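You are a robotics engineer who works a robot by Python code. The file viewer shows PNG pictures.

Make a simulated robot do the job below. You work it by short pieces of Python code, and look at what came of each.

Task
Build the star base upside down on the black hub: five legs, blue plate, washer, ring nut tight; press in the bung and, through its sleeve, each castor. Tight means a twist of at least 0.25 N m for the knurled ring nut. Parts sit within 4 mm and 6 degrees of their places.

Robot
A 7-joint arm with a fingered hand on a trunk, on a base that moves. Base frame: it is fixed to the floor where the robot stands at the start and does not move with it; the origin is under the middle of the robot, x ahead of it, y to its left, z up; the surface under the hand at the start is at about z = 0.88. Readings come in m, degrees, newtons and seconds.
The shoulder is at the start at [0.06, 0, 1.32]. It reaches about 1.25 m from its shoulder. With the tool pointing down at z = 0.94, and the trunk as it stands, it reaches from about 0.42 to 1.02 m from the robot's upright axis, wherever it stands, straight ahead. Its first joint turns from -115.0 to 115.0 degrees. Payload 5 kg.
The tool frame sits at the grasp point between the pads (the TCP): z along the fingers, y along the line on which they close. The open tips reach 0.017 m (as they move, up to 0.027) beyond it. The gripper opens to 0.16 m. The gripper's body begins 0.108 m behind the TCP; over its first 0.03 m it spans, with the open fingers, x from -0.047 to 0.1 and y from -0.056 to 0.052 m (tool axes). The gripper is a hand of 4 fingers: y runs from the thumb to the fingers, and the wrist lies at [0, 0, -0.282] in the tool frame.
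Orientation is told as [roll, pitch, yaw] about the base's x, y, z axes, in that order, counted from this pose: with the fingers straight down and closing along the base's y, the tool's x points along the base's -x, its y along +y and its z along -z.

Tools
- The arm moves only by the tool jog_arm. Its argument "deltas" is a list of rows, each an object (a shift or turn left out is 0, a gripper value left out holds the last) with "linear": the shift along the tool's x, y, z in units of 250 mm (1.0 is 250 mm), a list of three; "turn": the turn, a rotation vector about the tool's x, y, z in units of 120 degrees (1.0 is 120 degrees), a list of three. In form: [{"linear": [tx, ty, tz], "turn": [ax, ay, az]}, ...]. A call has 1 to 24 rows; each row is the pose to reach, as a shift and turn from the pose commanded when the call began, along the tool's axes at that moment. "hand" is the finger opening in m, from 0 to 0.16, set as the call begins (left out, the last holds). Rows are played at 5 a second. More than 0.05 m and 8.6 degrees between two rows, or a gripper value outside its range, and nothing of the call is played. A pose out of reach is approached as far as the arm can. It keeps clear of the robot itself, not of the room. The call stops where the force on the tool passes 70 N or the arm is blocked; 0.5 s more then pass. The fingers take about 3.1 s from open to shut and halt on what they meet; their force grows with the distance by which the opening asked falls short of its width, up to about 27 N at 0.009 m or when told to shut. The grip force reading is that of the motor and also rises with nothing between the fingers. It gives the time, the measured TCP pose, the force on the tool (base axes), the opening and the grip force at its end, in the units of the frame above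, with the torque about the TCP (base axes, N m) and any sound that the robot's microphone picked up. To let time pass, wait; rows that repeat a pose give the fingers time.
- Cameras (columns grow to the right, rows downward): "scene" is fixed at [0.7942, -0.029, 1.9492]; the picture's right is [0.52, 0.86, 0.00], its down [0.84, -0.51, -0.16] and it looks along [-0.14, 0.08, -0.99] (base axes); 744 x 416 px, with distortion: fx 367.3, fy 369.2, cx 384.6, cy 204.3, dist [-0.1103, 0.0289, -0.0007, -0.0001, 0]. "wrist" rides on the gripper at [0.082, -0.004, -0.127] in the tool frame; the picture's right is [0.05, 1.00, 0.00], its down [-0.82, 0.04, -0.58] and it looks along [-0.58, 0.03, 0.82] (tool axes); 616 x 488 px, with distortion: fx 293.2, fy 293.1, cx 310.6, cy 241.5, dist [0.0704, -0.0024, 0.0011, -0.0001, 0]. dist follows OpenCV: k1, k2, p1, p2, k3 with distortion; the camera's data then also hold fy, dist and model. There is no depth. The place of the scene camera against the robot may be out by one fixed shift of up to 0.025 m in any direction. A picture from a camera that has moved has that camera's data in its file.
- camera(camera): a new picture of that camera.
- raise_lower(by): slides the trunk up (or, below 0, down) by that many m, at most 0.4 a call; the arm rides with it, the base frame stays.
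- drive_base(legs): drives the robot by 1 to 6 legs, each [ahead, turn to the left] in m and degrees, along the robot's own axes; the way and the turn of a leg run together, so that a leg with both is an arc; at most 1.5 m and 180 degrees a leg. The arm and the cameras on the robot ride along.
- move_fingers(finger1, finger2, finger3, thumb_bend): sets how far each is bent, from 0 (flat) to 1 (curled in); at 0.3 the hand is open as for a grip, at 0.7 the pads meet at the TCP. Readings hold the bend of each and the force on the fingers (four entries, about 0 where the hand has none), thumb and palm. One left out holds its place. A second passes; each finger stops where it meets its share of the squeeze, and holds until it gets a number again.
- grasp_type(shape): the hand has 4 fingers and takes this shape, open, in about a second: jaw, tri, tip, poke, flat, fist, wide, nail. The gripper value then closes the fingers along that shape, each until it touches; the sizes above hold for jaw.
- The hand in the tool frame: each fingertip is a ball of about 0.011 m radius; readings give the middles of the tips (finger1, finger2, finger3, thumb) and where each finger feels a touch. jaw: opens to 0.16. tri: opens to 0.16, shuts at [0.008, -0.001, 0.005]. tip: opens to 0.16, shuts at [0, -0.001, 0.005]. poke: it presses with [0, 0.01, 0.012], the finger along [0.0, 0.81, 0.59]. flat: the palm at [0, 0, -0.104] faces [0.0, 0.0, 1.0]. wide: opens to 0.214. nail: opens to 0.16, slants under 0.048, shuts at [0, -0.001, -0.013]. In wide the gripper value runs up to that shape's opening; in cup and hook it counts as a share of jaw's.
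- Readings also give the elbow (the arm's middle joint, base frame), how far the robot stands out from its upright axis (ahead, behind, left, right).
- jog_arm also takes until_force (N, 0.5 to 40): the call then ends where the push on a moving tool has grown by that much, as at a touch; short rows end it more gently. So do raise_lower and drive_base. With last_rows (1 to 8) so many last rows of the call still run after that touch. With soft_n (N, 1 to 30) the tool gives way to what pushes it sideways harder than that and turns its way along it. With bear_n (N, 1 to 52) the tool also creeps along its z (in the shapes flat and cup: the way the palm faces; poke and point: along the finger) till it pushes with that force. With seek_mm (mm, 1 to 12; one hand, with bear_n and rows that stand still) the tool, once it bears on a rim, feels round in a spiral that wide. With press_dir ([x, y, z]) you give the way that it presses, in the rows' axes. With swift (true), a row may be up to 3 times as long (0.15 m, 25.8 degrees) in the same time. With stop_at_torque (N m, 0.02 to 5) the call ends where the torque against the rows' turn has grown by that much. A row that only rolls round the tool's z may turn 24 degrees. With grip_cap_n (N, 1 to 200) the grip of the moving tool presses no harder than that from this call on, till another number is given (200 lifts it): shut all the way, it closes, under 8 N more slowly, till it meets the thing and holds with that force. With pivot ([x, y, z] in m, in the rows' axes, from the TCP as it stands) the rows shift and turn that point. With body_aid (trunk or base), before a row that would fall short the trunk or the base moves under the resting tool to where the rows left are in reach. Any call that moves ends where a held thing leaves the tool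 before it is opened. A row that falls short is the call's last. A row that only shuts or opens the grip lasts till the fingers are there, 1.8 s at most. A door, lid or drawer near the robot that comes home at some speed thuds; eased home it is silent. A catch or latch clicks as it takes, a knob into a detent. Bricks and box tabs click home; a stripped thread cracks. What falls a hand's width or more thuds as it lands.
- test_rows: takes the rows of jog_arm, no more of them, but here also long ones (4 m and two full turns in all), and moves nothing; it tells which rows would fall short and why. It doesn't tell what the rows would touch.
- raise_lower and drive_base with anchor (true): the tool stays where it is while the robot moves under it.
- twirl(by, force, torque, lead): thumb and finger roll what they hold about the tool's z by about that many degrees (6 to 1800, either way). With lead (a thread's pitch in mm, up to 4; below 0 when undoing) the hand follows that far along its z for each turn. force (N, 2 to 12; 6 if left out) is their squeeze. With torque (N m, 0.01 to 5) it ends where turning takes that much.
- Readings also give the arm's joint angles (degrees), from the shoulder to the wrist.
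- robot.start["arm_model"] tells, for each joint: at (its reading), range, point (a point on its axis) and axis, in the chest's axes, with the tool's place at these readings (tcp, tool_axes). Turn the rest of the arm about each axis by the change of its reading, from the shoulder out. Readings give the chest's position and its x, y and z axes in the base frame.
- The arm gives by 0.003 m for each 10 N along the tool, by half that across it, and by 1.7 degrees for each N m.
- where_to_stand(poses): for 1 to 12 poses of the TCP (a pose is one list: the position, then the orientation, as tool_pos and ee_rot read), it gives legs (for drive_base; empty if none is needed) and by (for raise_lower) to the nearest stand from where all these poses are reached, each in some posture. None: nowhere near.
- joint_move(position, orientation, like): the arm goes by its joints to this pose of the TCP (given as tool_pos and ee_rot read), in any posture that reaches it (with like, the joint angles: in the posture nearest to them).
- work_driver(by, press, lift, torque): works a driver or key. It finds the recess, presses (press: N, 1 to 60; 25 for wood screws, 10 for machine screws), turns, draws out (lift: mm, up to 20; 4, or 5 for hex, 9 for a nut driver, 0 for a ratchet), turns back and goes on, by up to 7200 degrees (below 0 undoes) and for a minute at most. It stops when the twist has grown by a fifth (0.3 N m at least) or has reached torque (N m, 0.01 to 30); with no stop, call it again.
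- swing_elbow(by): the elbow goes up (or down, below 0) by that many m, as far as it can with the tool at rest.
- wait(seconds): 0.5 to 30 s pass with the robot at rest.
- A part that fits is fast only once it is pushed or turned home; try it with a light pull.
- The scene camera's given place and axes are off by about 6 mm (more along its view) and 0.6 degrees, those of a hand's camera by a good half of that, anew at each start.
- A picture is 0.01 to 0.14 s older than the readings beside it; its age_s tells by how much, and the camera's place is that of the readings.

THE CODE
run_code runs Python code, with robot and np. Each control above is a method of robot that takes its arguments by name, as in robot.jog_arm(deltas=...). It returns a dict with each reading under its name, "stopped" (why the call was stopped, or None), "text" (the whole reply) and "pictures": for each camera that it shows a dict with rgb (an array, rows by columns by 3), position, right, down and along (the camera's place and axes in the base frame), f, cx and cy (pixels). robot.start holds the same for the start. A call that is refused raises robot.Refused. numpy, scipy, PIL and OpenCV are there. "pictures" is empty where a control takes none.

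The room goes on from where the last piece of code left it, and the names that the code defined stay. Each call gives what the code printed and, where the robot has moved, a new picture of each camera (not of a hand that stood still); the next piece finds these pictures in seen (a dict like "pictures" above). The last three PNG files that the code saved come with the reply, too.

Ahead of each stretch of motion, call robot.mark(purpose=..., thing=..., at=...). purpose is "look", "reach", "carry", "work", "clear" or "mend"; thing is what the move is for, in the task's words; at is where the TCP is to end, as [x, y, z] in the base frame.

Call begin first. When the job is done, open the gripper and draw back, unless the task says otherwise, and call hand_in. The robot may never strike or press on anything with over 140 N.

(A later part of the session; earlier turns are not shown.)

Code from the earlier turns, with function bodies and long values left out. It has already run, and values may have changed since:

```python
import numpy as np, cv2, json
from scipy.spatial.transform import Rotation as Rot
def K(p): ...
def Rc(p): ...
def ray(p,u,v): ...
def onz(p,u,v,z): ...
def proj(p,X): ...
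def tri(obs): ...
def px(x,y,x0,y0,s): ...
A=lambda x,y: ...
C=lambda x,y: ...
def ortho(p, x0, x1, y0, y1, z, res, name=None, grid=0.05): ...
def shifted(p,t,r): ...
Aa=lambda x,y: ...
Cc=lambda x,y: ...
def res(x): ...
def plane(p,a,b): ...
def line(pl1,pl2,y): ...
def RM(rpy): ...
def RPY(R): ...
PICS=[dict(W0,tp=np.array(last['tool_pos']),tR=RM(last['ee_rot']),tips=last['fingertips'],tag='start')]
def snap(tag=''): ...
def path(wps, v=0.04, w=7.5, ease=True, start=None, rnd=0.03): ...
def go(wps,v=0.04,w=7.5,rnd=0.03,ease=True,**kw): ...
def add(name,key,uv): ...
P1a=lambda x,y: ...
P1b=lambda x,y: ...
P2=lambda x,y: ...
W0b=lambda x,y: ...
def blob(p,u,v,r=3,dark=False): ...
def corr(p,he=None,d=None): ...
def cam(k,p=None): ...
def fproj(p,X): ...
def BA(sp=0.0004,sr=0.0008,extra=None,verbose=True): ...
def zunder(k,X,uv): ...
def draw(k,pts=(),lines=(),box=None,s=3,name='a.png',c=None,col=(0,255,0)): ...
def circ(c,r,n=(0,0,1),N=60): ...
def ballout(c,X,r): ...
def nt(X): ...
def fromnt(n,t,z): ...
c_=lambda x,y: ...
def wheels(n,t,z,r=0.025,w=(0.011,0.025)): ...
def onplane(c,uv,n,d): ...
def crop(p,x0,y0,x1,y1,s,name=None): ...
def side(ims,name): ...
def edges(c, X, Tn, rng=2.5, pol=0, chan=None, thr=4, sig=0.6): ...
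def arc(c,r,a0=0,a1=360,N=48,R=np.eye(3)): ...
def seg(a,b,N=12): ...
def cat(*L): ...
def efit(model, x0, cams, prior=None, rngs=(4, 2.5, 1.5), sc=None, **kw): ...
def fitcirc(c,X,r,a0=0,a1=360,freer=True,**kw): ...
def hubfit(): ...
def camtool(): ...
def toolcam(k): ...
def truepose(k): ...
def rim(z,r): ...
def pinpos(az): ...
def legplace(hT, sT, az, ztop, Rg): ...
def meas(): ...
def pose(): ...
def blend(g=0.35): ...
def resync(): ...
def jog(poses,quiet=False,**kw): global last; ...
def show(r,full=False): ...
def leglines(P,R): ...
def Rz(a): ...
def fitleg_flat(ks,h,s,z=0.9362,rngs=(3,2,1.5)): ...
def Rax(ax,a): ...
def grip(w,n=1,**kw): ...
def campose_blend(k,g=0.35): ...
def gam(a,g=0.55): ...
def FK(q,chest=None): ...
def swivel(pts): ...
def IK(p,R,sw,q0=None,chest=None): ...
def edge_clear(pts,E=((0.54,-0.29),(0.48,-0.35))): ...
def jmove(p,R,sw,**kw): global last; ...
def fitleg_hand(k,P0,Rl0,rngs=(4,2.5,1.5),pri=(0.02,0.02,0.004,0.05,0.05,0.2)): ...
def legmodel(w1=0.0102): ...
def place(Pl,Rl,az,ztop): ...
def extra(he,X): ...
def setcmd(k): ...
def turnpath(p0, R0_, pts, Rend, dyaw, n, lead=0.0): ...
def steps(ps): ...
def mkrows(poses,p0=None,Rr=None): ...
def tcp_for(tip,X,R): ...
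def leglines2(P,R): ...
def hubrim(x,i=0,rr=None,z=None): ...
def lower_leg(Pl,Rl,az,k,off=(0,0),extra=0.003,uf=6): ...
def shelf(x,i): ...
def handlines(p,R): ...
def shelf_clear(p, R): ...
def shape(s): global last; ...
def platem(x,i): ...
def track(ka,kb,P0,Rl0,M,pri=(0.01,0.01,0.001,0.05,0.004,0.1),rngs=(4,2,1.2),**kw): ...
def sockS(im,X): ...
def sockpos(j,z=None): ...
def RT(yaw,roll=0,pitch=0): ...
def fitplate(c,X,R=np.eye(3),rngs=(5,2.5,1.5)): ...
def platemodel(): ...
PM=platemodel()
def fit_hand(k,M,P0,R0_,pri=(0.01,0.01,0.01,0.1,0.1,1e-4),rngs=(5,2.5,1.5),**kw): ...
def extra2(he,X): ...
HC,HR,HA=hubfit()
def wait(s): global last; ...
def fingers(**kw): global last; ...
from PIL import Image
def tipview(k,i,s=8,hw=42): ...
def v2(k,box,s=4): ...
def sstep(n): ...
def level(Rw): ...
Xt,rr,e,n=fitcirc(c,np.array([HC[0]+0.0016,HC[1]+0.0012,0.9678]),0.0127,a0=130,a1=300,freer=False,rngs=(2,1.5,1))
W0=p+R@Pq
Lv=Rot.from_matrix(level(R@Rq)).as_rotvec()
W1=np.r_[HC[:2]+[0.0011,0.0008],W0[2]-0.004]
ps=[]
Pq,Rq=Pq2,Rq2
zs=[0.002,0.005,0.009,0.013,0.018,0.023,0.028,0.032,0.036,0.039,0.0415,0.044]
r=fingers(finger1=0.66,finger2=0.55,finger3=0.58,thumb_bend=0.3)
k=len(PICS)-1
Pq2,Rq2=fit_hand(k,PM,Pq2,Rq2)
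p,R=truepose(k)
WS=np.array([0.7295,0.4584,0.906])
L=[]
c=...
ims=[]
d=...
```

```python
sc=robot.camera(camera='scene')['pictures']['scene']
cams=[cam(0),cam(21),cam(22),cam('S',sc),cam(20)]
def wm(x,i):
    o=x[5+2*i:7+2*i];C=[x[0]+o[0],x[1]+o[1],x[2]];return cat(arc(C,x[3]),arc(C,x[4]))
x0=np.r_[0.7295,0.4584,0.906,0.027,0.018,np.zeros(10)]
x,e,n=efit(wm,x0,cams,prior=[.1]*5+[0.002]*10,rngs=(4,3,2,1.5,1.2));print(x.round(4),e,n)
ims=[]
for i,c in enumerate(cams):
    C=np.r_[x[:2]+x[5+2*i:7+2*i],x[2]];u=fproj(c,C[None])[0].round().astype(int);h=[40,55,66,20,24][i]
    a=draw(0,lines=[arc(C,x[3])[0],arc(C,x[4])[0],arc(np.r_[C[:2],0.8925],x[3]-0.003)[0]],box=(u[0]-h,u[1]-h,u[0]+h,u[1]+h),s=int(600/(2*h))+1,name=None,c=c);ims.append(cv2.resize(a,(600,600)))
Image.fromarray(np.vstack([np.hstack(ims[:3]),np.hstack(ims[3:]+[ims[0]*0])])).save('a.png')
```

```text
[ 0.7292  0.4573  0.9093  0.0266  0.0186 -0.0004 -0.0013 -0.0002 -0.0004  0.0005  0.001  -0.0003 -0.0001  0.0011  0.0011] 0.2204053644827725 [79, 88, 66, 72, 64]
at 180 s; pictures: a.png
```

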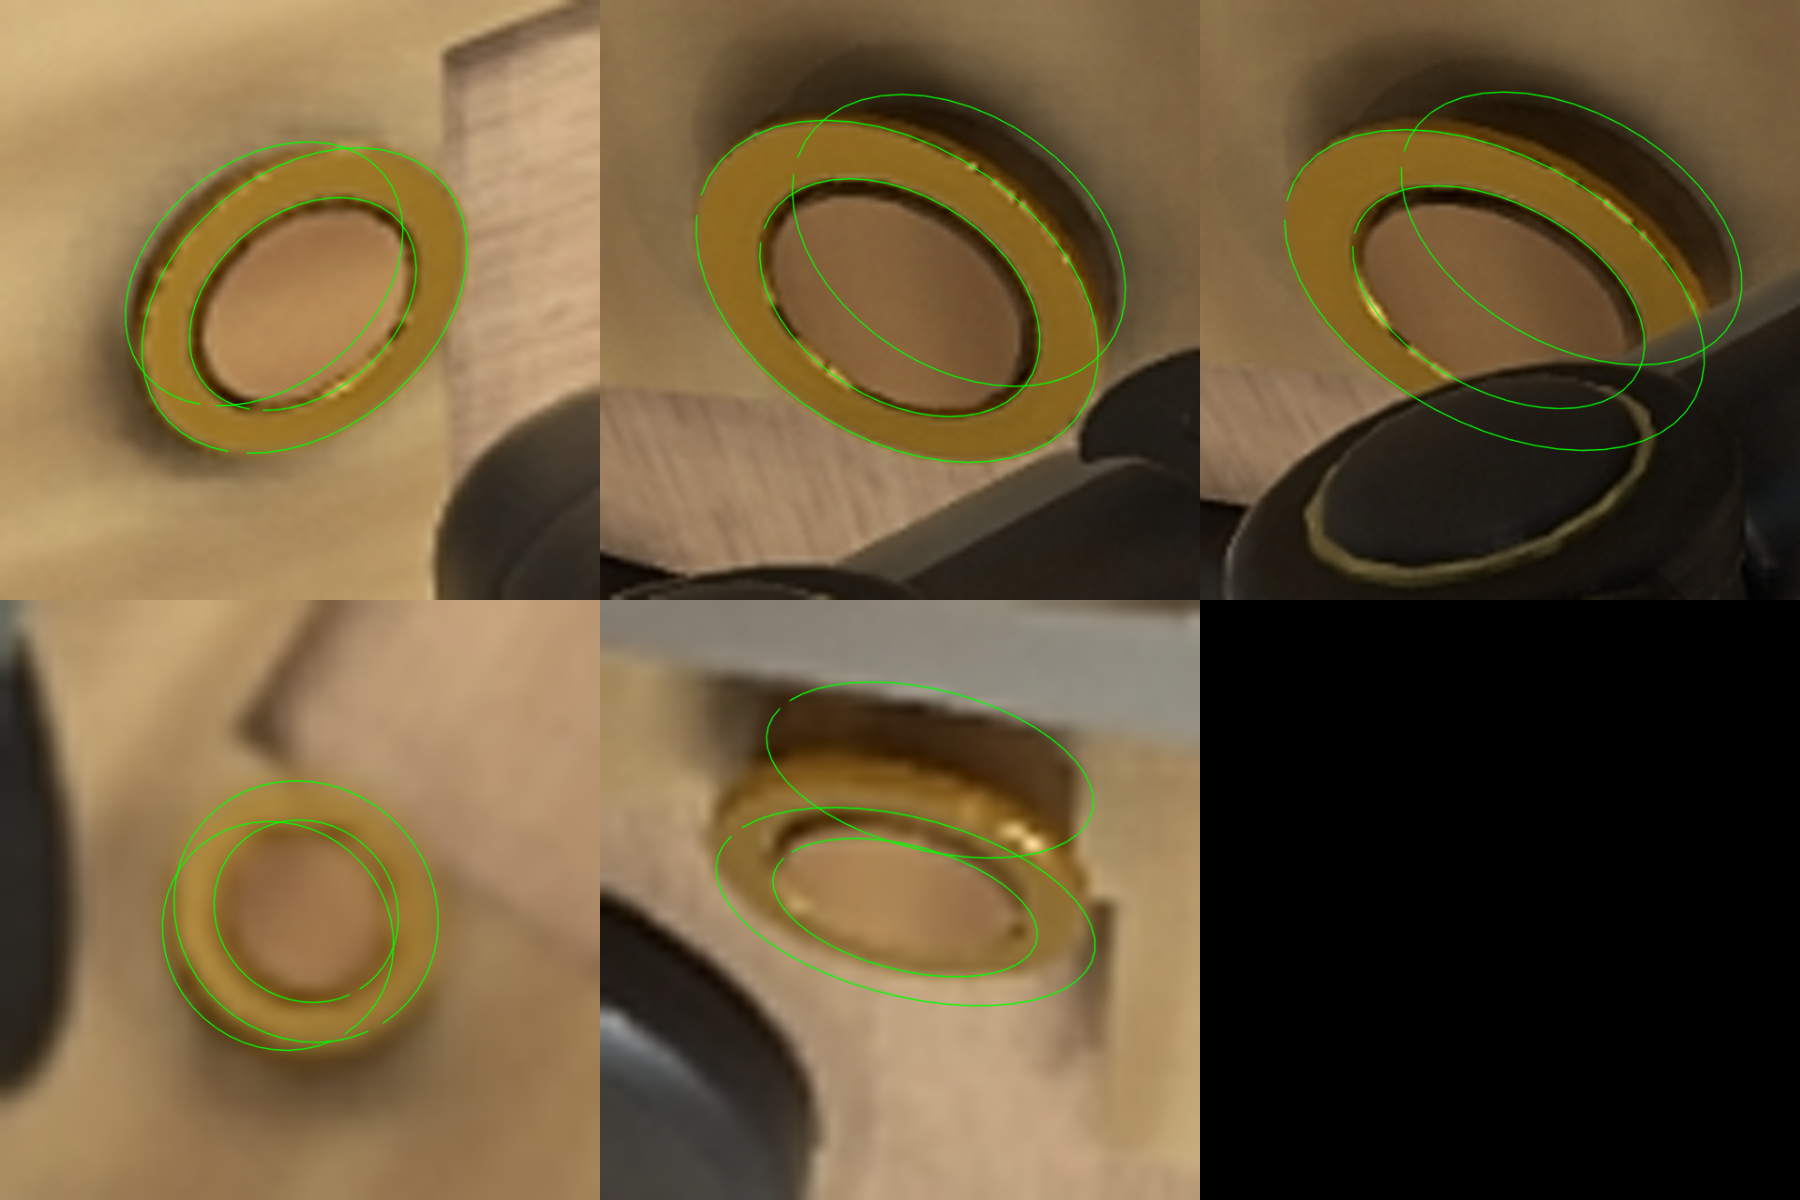

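```python
WS=np.array([0.7295,0.4578,0.9075])
setcmd(71);p,R=pose();Rw=RT(245,0)
robot.mark(purpose='reach',thing='washer',at=[0.7295,0.4578,0.912])
ps=path([(p+[0,0,0.05],R),(np.array([0.722,0.40,1.005]),RT(240)),(np.r_[WS[:2],0.975],Rw),(np.r_[WS[:2],0.956],Rw)],v=0.035,w=6,rnd=0.025);print(len(ps))
for q,Rn in ps: print(q.round(3),end='')
r=jog(ps)
if not r['stopped']:
    r=fingers(finger1=0.53,finger2=0.52,finger3=0.53,thumb_bend=0.52)
    snap('over washer');k=len(PICS)-1
    c=cam(k);x,e,n=efit(lambda x,i:cat(arc([x[0],x[1],WS[2]],x[2]),arc([x[0],x[1],WS[2]],x[3])),[WS[0],WS[1],0.027,0.019],[c],rngs=(5,2.5,1.5));print(x,e,n)
    draw(k,lines=[arc([x[0],x[1],WS[2]],x[2])[0],arc([x[0],x[1],WS[2]],x[3])[0]],box=(230,110,390,250),s=7)
```

```text
10
[0.706 0.246 0.97 ][0.706 0.247 0.997][0.709 0.273 1.005][0.713 0.306 1.005][0.716 0.339 1.005][0.719 0.373 1.005][0.723 0.406 1.001][0.727 0.436 0.986][0.729 0.456 0.97 ][0.73  0.458 0.956]t=182.4 tool_pos=[0.7305, 0.4575, 0.9557] ee_rot=[0.0, -0.2, -115.0] wrist_force=[1.0, 0.5, 1.2] wrist_torque=[0.01, 0.04, 0.03] width=0.1016 grip_force=0.0 finger forces=[0.0, 0.0, 0.1, 0.0, 0.0, 0.1] STOP: None
   ['joint angles: [-55.2, 66.7, -37.5, 74.3, 43.8, 53.7, 33.5]', "joints allow a turn about the tool's z of: [150.0, -260.0]", 'stops so far: 1']
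   err mm [ 1.  -0.3 -0.3]
t=183.7 tool_pos=[0.7302, 0.4571, 0.9553] ee_rot=[0.0, -0.1, -115.1] wrist_force=[0.8, 0.1, -0.6] wrist_torque=[-0.02, -0.03, -0.04] width=0.0994 grip_force=0.1 finger forces=[0.0, 0.0, 0.1, 0.0, 0.0, 0.0] STOP: None
   ['mean force: [0.04, -0.05, -0.18]', 'joint angles: [-55.2, 66.6, -37.4, 74.5, 43.8, 53.5, 33.4]', 'stops so far: 1']
   tips [[0.0295, 0.0433, 0.0058], [0.0002, 0.0464, 0.0066], [-0.0299, 0.0439, 0.0063], [0.0003, -0.0661, 0.0066]] [0.53, 0.52, 0.53, 0.51]
pic 72 over washer
[0.7289 0.4585 0.0267 0.0189] 0.12437720949328923 [96]
at 184 s; pictures: scene, wrist, a.png
```

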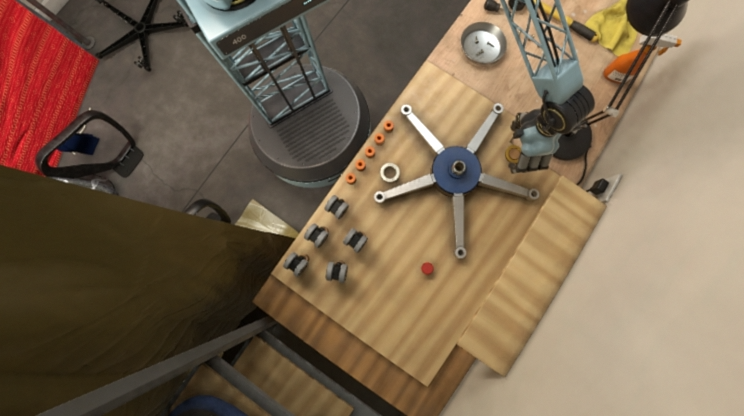

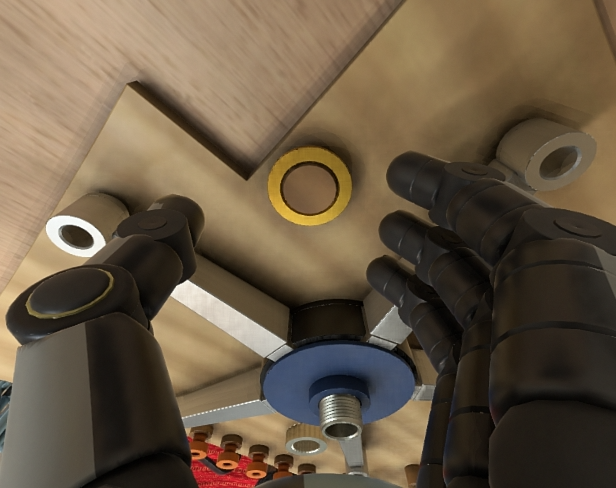

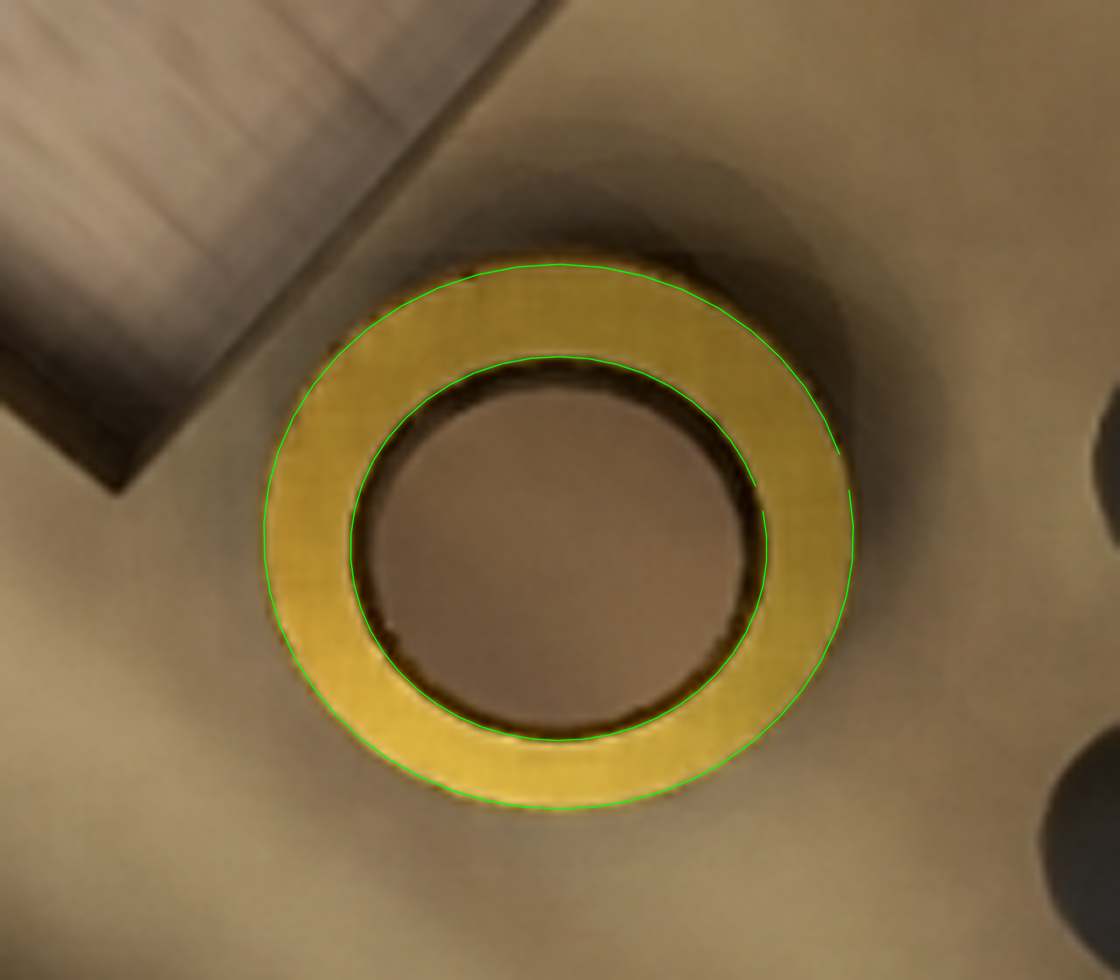

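```python
WS=np.array([x[0],x[1],0.9075]);setcmd(72)
pe=np.r_[WS[:2],0.9125]
r=go([(pe,Rw)],v=0.014,grip_cap_n=10);print(r['fingertips'])
if not r['stopped']:
    r=fingers(finger1=0.72,finger2=0.66,finger3=0.72,thumb_bend=0.68)
    r=wait(0.8)
    snap('washer gripped');k=len(PICS)-1
    WM=cat(arc([0,0,0],0.0267),arc([0,0,0],0.0189))
    Pw,Rww=fit_hand(k,WM,np.array([0,0,0.005]),Rw.T);Pw,Rww=fit_hand(k,WM,Pw,Rww,rngs=(2,1.5))
```

```text
t=185.2 tool_pos=[0.7315, 0.4582, 0.911] ee_rot=[-0.1, 0.1, -114.9] wrist_force=[-0.4, -0.9, -0.1] wrist_torque=[-0.01, 0.01, 0.0] width=0.0831 grip_force=0.1 finger forces=[0.0, 0.0, 0.1, 0.0, 0.1, 0.0] STOP: None
   ['joint angles: [-53.9, 69.8, -35.4, 73.1, 44.7, 50.8, 33.1]', "joints allow a turn about the tool's z of: [150.0, -260.0]", 'stops so far: 1']
   err mm [ 2.6 -0.3 -1.5]
[[0.0295, 0.0433, 0.0058], [0.0002, 0.0464, 0.0066], [-0.0299, 0.0439, 0.0063], [0.0001, -0.0489, 0.0045]]
t=186.4 tool_pos=[0.7314, 0.4599, 0.9135] ee_rot=[-0.2, 0.1, -115.0] wrist_force=[-3.6, 0.5, 3.3] wrist_torque=[0.05, 0.13, 0.01] width=0.0618 grip_force=3.4 finger forces=[0.0, 1.3, 0.0, 0.0, 6.3, 0.1] STOP: None
   ['mean force: [-0.59, 0.13, 1.12]', 'touch: [-, [-0.0007, 0.0291, 0.0099], -, [-0.0011, -0.0319, 0.0136]]', 'joint angles: [-54.0, 69.6, -35.4, 73.2, 44.7, 50.9, 33.1]', 'stops so far: 1']
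   tips [[0.0297, 0.0347, 0.0084], [0.0002, 0.0374, 0.0079], [-0.0302, 0.0333, 0.0075], [0.0003, -0.0349, 0.0072]] [0.57, 0.56, 0.58, 0.61]
t=187.2 tool_pos=[0.7313, 0.4599, 0.9135] ee_rot=[-0.2, 0.1, -115.0] wrist_force=[-4.1, 0.5, 3.1] wrist_torque=[0.05, 0.06, 0.0] width=0.0614 grip_force=4.0 finger forces=[0.0, 2.2, 0.2, 0.0, 6.2, 0.0] STOP: None
   ['mean force: [-3.46, 1.35, 3.25]', 'touch: [-, [-0.0017, 0.0322, 0.0136], -, [-0.0012, -0.0302, 0.0112]]', 'joint angles: [-53.9, 69.6, -35.3, 73.2, 44.7, 50.9, 33.1]', 'stops so far: 1']
   tips [[0.0297, 0.0347, 0.0084], [0.0002, 0.0374, 0.0079], [-0.0304, 0.0227, 0.0067], [0.0003, -0.0349, 0.0072]]
pic 73 washer gripped
inhand [-0.9  2.7  5.5] d [-0.9  2.7  0.5] [-0.42 -0.13  0.  ] 0.11 [92]
inhand [-0.9  2.7  5.5] d [-0.  0.  0.] [-0.03 -0.   -0.  ] 0.12 [92]
at 187 s; pictures: scene, wrist
```

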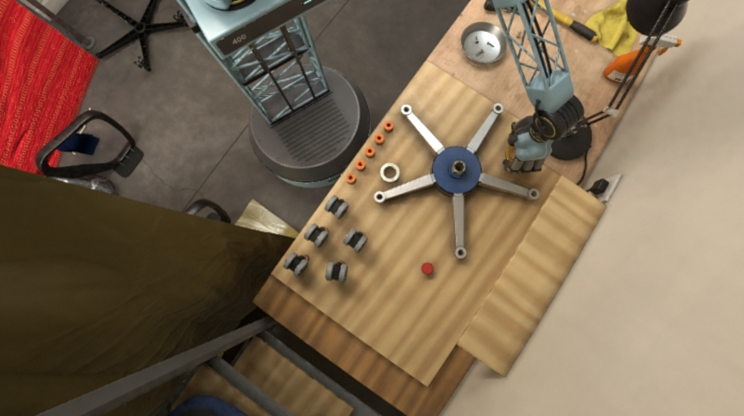

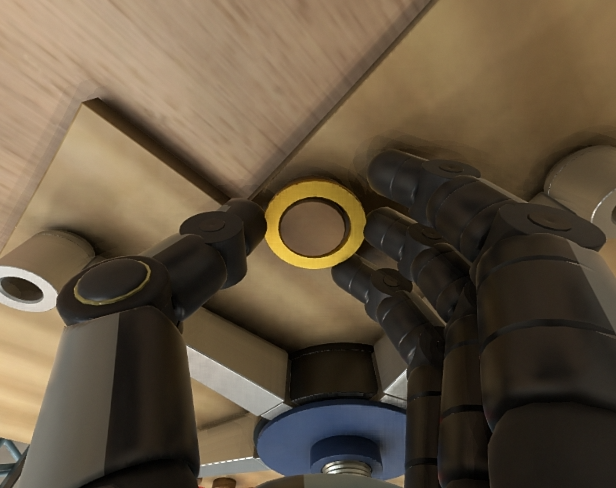

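```python
p,R=pose();d=R@np.array([0,-0.0012,0])
robot.mark(purpose='carry',thing='washer',at=[float(a) for a in p+[0,0,0.03]])
r=jog([(p+d+[0,0,z],R) for z in (0.001,0.003,0.007,0.014,0.022,0.028)]);print(r['fingertips'],r['bend'])
snap('washer lifted');k=len(PICS)-1
Pw,Rww=fit_hand(k,WM,Pw,Rww);Pw,Rww=fit_hand(k,WM,Pw,Rww,rngs=(2,1.5));p,R=truepose(k);print('world',p+R@Pw,(R@Rww)[:,2])
```

```text
t=188.8 tool_pos=[0.7302, 0.4604, 0.9394] ee_rot=[-0.1, 0.0, -114.9] wrist_force=[0.0, -0.3, 0.5] wrist_torque=[0.01, -0.01, 0.01] width=0.0605 grip_force=3.7 finger forces=[0.0, 1.5, 2.8, 0.1, 4.0, 0.0] STOP: None
   ['touch: [-, [0.0006, 0.028, 0.0081], [-0.023, 0.016, 0.0066], [0.0, -0.0245, 0.007]]', 'joint angles: [-54.9, 67.9, -36.8, 74.2, 44.8, 52.2, 33.0]', "joints allow a turn about the tool's z of: [150.0, -260.0]", 'stops so far: 1']
   err mm [-0.2  1.7  0.4]
[[0.0297, 0.0347, 0.0084], [-0.0002, 0.0381, 0.008], [-0.0305, 0.0192, 0.0057], [0.0005, -0.0345, 0.0066]] [0.58, 0.56, 0.65, 0.61]
pic 74 washer lifted
inhand [-0.1  3.   5.4] d [ 0.8  0.4 -0.1] [-1.82  1.25 -0.  ] 0.12 [80]
inhand [-0.2  3.   5.6] d [-0.1  0.   0.2] [-0.18  0.01 -0.  ] 0.13 [80]
world [0.7313 0.4585 0.935 ] [0.0182 0.0397 0.999 ]
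at 189 s; pictures: scene, wrist
```

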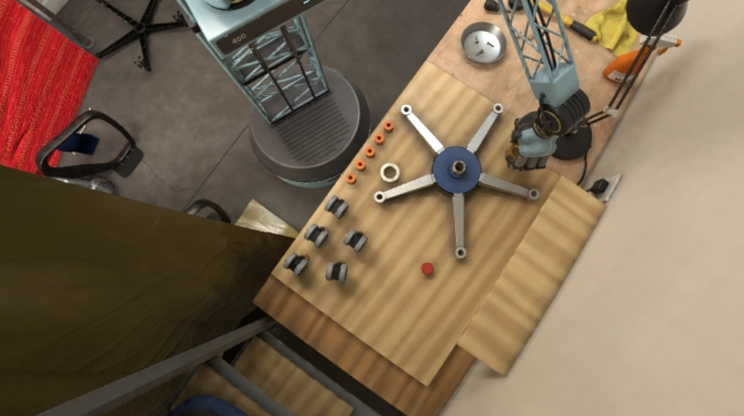

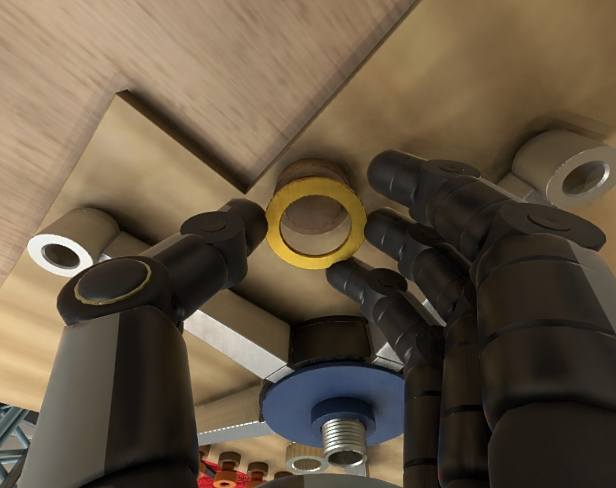

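```python
r=fingers(finger1=0.72,finger2=0.66,thumb_bend=0.7)
snap('washer regrip');k=len(PICS)-1
Pw,Rww=fit_hand(k,WM,Pw,Rww);Pw,Rww=fit_hand(k,WM,Pw,Rww,rngs=(2,1.5));p,R=truepose(k);print('world',p+R@Pw,(R@Rww)[:,2])
if not r['stopped'] and np.linalg.norm(Pw-[0,0.002,0.006])<0.005 and (R@Rww)[2,2]>0.99:
    setcmd(k);Rn=Rz(45)@level(R@Rww)@R
    W1=np.r_[HC[:2],0.9678+0.003+0.007];pe=W1-Rn@Pw
    robot.mark(purpose='carry',thing='washer',at=[float(a) for a in pe])
    ps=path([(p+[-0.005,-0.02,0.045],Rz(10)@R),(pe+[0.004,0.015,0.014],Rn),(pe,Rn)],v=0.028,w=5.5,rnd=0.025);print(len(ps))
    for q,_ in ps: print(q.round(3),end='')
    r=jog(ps);print(r['fingertips'])
    snap('washer over tube');k=len(PICS)-1
    Pw,Rww=fit_hand(k,WM,Pw,Rww);p,R=truepose(k);print('world',p+R@Pw,(R@Rww)[:,2])
    c=cam(k);Xp,e,n=fitplate(c,np.r_[HC[:2],0.9488]);print(Xp,e,n)
    draw(k,lines=[arc([HC[0],HC[1],0.9678],0.0155)[0],arc([HC[0],HC[1],0.9678],0.0130)[0]],box=(235,150,395,290),s=8,c=dict(cam(k),rgb=(255*(PICS[k]['rgb']/255.)**0.7).astype(np.uint8)));
```

```text
t=189.6 tool_pos=[0.7302, 0.4602, 0.9392] ee_rot=[-0.1, 0.0, -114.9] wrist_force=[-0.6, -0.2, -0.3] wrist_torque=[-0.01, 0.02, 0.01] width=0.0512 grip_force=5.7 finger forces=[0.0, 3.0, 3.0, 0.0, 5.7, 0.0] STOP: None
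   ['mean force: [0.1, 0.12, -0.47]', 'touch: [-, [0.0001, 0.0292, 0.0081], [-0.0227, 0.0166, 0.0067], [-0.0003, -0.0237, 0.0069]]', 'joint angles: [-54.9, 67.9, -36.8, 74.1, 44.7, 52.2, 33.0]', 'stops so far: 1']
   tips [[0.0291, 0.0237, 0.0072], [0.0003, 0.0377, 0.0076], [-0.0305, 0.0192, 0.0057], [0.0004, -0.0331, 0.0071]] [0.63, 0.56, 0.65, 0.63]
pic 75 washer regrip
inhand [0.  3.3 5.8] d [0.3 0.2 0.2] [-0.41 -0.85  0.  ] 0.2 [80]
inhand [-0.   3.3  5.9] d [-0.1 -0.   0.1] [-0.14 -0.03 -0.  ] 0.19 [80]
world [0.7315 0.4583 0.9346] [0.0034 0.0495 0.9988]
11
[0.727 0.455 0.951][0.725 0.446 0.971][0.721 0.432 0.986][0.716 0.41  0.988][0.71  0.388 0.99 ][0.704 0.366 0.991][0.698 0.344 0.993][0.693 0.322 0.995][0.687 0.301 0.997][0.682 0.283 0.991][0.68  0.275 0.984]t=192.3 tool_pos=[0.6807, 0.2746, 0.9841] ee_rot=[-1.4, 2.8, -70.0] wrist_force=[0.2, 1.3, -0.1] wrist_torque=[-0.05, 0.0, 0.04] width=0.0494 grip_force=5.9 finger forces=[0.0, 3.2, 2.8, 0.1, 5.6, 0.0] STOP: None
   ['touch: [-, [0.0008, 0.0295, 0.0075], [-0.0228, 0.0157, 0.0071], [-0.0003, -0.0231, 0.0072]]', 'joint angles: [-41.2, 50.6, -25.7, 99.4, 36.5, 40.3, -25.7]', "joints allow a turn about the tool's z of: [220.0, -220.0]", 'stops so far: 1']
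   err mm [0.5 0.1 0.3]
[[0.0307, 0.0236, 0.0058], [0.0003, 0.0377, 0.0076], [-0.0305, 0.0192, 0.0057], [0.0004, -0.0331, 0.0071]]
pic 76 washer over tube
inhand [-1.2  3.1  8.7] d [-1.2 -0.2  2.7] [-1.75  2.06  0.  ] 0.33 [81]
world [0.6824 0.2732 0.975 ] [0.0103 0.0482 0.9988]
[0.6825 0.2763 0.9488] 0.4933369480374415 [86]
at 192 s; pictures: scene, wrist, a.png
```

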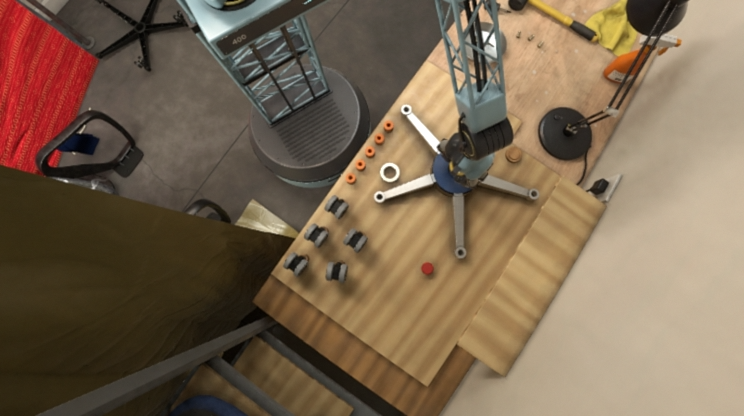

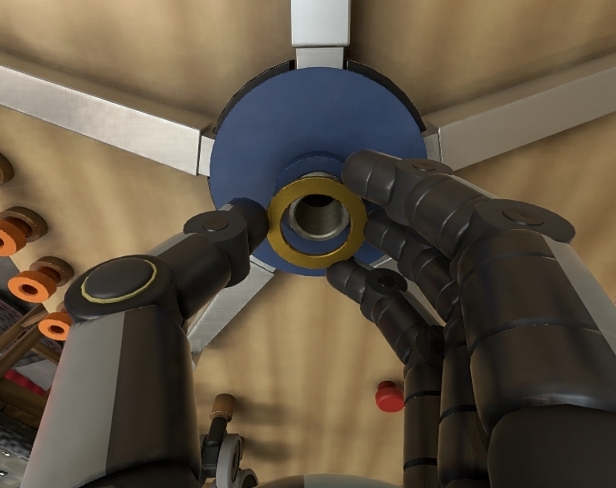

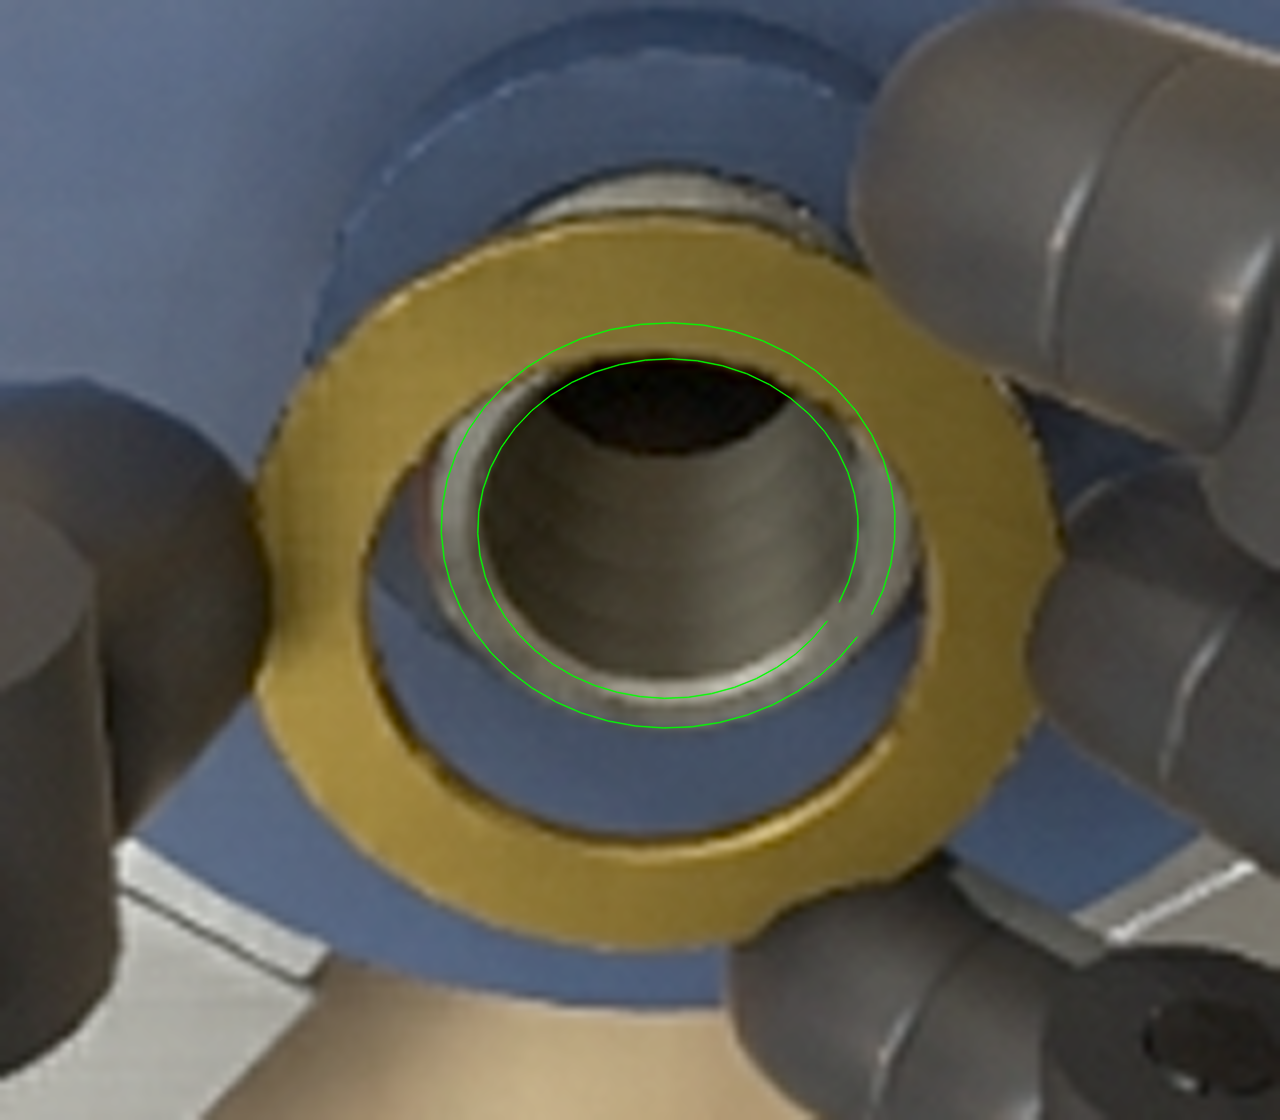

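```python
Pw=np.array([-0.0004,0.0032,0.0065]);setcmd(76);p,R=pose();W0=p+R@Pw;print(W0)
d=np.r_[HC[:2]-W0[:2],0];print(d)
zs=[0.003,0.007,0.011,0.015,0.019,0.022,0.0245,0.027,0.029]
robot.mark(purpose='carry',thing='washer',at=[float(a) for a in p+d-[0,0,0.026]])
r=jog([(p+d-[0,0,z],R) for z in zs],until_force=2.5);print(r['fingertips'],r['bend'])
snap('washer down');k=len(PICS)-1
P_,R_=fit_hand(k,WM,Pw,Rww);p,R=truepose(k);print('world',p+R@P_,(R@R_)[:,2])
crop((255*(PICS[k]['rgb']/255.)**0.7).astype(np.uint8),235,150,395,290,8,'a.png');
```

```text
[0.6823 0.2739 0.9772]
[0.0007 0.002  0.    ]
t=194.7 tool_pos=[0.6829, 0.2761, 0.9569] ee_rot=[-1.5, 2.8, -70.1] wrist_force=[-0.6, -1.2, 1.4] wrist_torque=[0.0, 0.0, 0.02] width=0.0469 grip_force=6.3 finger forces=[0.9, 2.8, 2.5, 0.1, 5.9, 0.1] STOP: stopped in row 9: the force on the tool changed by as much as was asked; the commanded pose now lies on the row's line, as far along as the tool got
   ['touch: [[0.0219, 0.0156, 0.008], [-0.0001, 0.0285, 0.0078], [-0.0233, 0.0143, 0.0079], [0.0002, -0.0242, 0.0089]]', 'joint angles: [-40.4, 52.9, -24.3, 98.5, 37.1, 38.6, -25.9]', "joints allow a turn about the tool's z of: [220.0, -220.0]", 'stops so far: 1', "stopped in row 9: the force on the tool changed by as much as was asked; the commanded pose now lies on the row's line, as far along as the tool got"]
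   err mm [2.7 1.2 2.1]
[[0.0303, 0.0193, 0.0068], [0.0003, 0.0377, 0.0076], [-0.0301, 0.018, 0.0053], [0.0004, -0.0331, 0.0071]] [0.65, 0.56, 0.66, 0.63]
pic 77 washer down
inhand [0.3 3.  5.6] d [ 0.7 -0.2 -0.9] [ 0.71 -1.36  0.  ] 0.28 [61]
world [0.6835 0.2771 0.9523] [0.002  0.0243 0.9997]
at 195 s; pictures: scene, wrist, a.png
```

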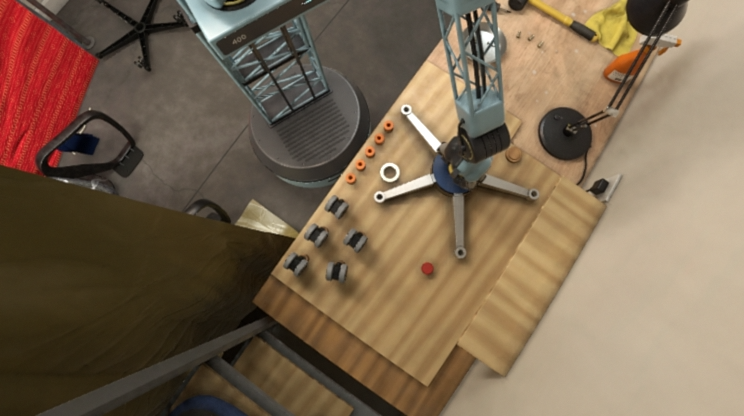

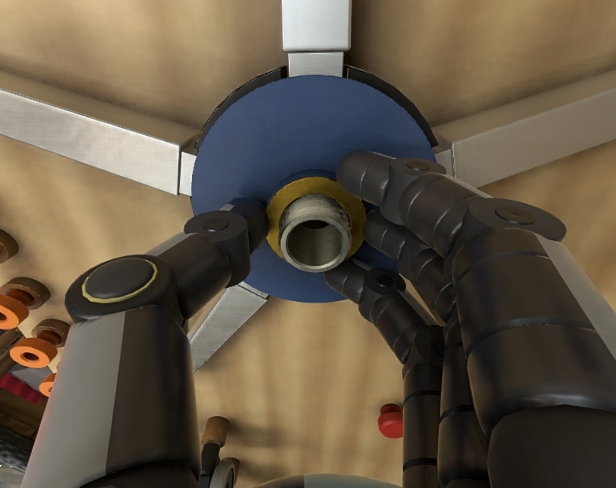

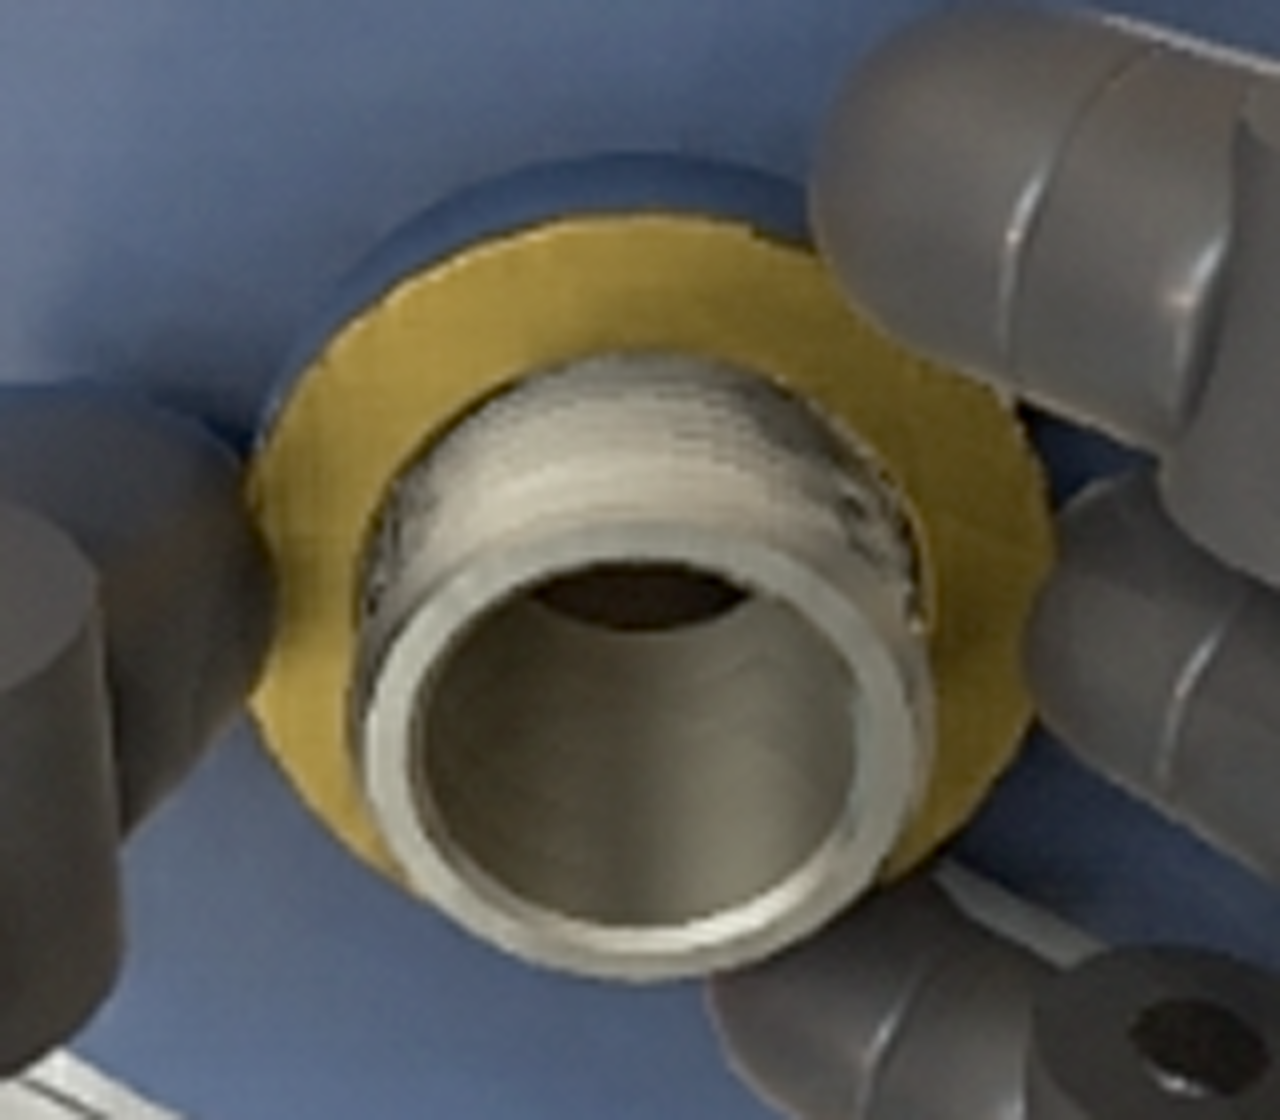

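```python
robot.mark(purpose='clear',thing='washer',at=[0.683,0.276,1.0])
r=fingers(finger1=0.5,finger2=0.5,finger3=0.5,thumb_bend=0.5)
snap('washer released')
sc=robot.camera(camera='scene')['pictures']['scene']
ks=[62,67,69,71];cams=[cam(i) for i in ks]+[cam('S',sc)]
Xn=tri([(cam(62),(233.5,335.5)),(cam(71),(337,366)),(cam('S',sc),(390,172))]) if 0 else onz(cam('S',sc),390,172,0.912);print(Xn)
def nm(x,i):
    o=x[5+2*i:7+2*i];C=[x[0]+o[0],x[1]+o[1],x[2]];return cat(arc(C,x[3]),arc(C,x[4]))
for zz in (0.908,0.912,0.916): print(zz,[onz(c,*u,zz).round(4) for c,u in zip(cams,[(234,336),(232,322),(335,332),(337,366),(390,172)])])
ims=[]
for i,c in enumerate(cams):
    u=fproj(c,Xn[None])[0].round().astype(int);h=[40,40,40,40,20][i]
    ims.append(cv2.resize(crop((255*(c['rgb']/255.)**0.8).astype(np.uint8),u[0]-h,u[1]-h,u[0]+h,u[1]+h,8),(600,600)));print(u)
ims.append(cv2.resize(crop(PICS[74],315,405,375,475,8),(600,600)))
Image.fromarray(np.vstack([np.hstack(ims[:3]),np.hstack(ims[3:])])).save('a.png')
```

```text
t=196.0 tool_pos=[0.6826, 0.2762, 0.9567] ee_rot=[-1.4, 2.9, -70.1] wrist_force=[-0.3, 0.2, 0.1] wrist_torque=[0.0, -0.03, 0.01] width=0.0812 grip_force=0.9 finger forces=[0.0, 0.0, 1.0, 0.0, 0.1, 0.0] STOP: None
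   ['mean force: [-0.23, -0.48, 1.23]', 'touch: [-, -, [-0.0374, 0.032, 0.019], -]', 'joint angles: [-40.4, 52.9, -24.3, 98.6, 37.1, 38.5, -25.9]', 'stops so far: 1']
   tips [[0.03, 0.0351, 0.0075], [0.0008, 0.0499, 0.0075], [-0.0297, 0.0329, 0.0064], [-0.0001, -0.0561, 0.0073]] [0.58, 0.5, 0.59, 0.52]
pic 78 washer released
[0.5863 0.1143 0.912 ]
0.908 [array([0.5837, 0.1158, 0.908 ]), array([0.5869, 0.1144, 0.908 ]), array([0.5863, 0.1127, 0.908 ]), array([0.5833, 0.114 , 0.908 ]), array([0.5855, 0.1148, 0.908 ])]
0.912 [array([0.5891, 0.1144, 0.912 ]), array([0.5921, 0.1155, 0.912 ]), array([0.5898, 0.1161, 0.912 ]), array([0.5875, 0.1181, 0.912 ]), array([0.5863, 0.1143, 0.912 ])]
0.916 [array([0.5946, 0.1129, 0.916 ]), array([0.5973, 0.1165, 0.916 ]), array([0.5933, 0.1195, 0.916 ]), array([0.5918, 0.1223, 0.916 ]), array([0.5872, 0.1137, 0.916 ])]
[234 338]
[231 326]
[334 334]
[339 368]
[390 172]
at 196 s; pictures: scene, wrist, a.png
```

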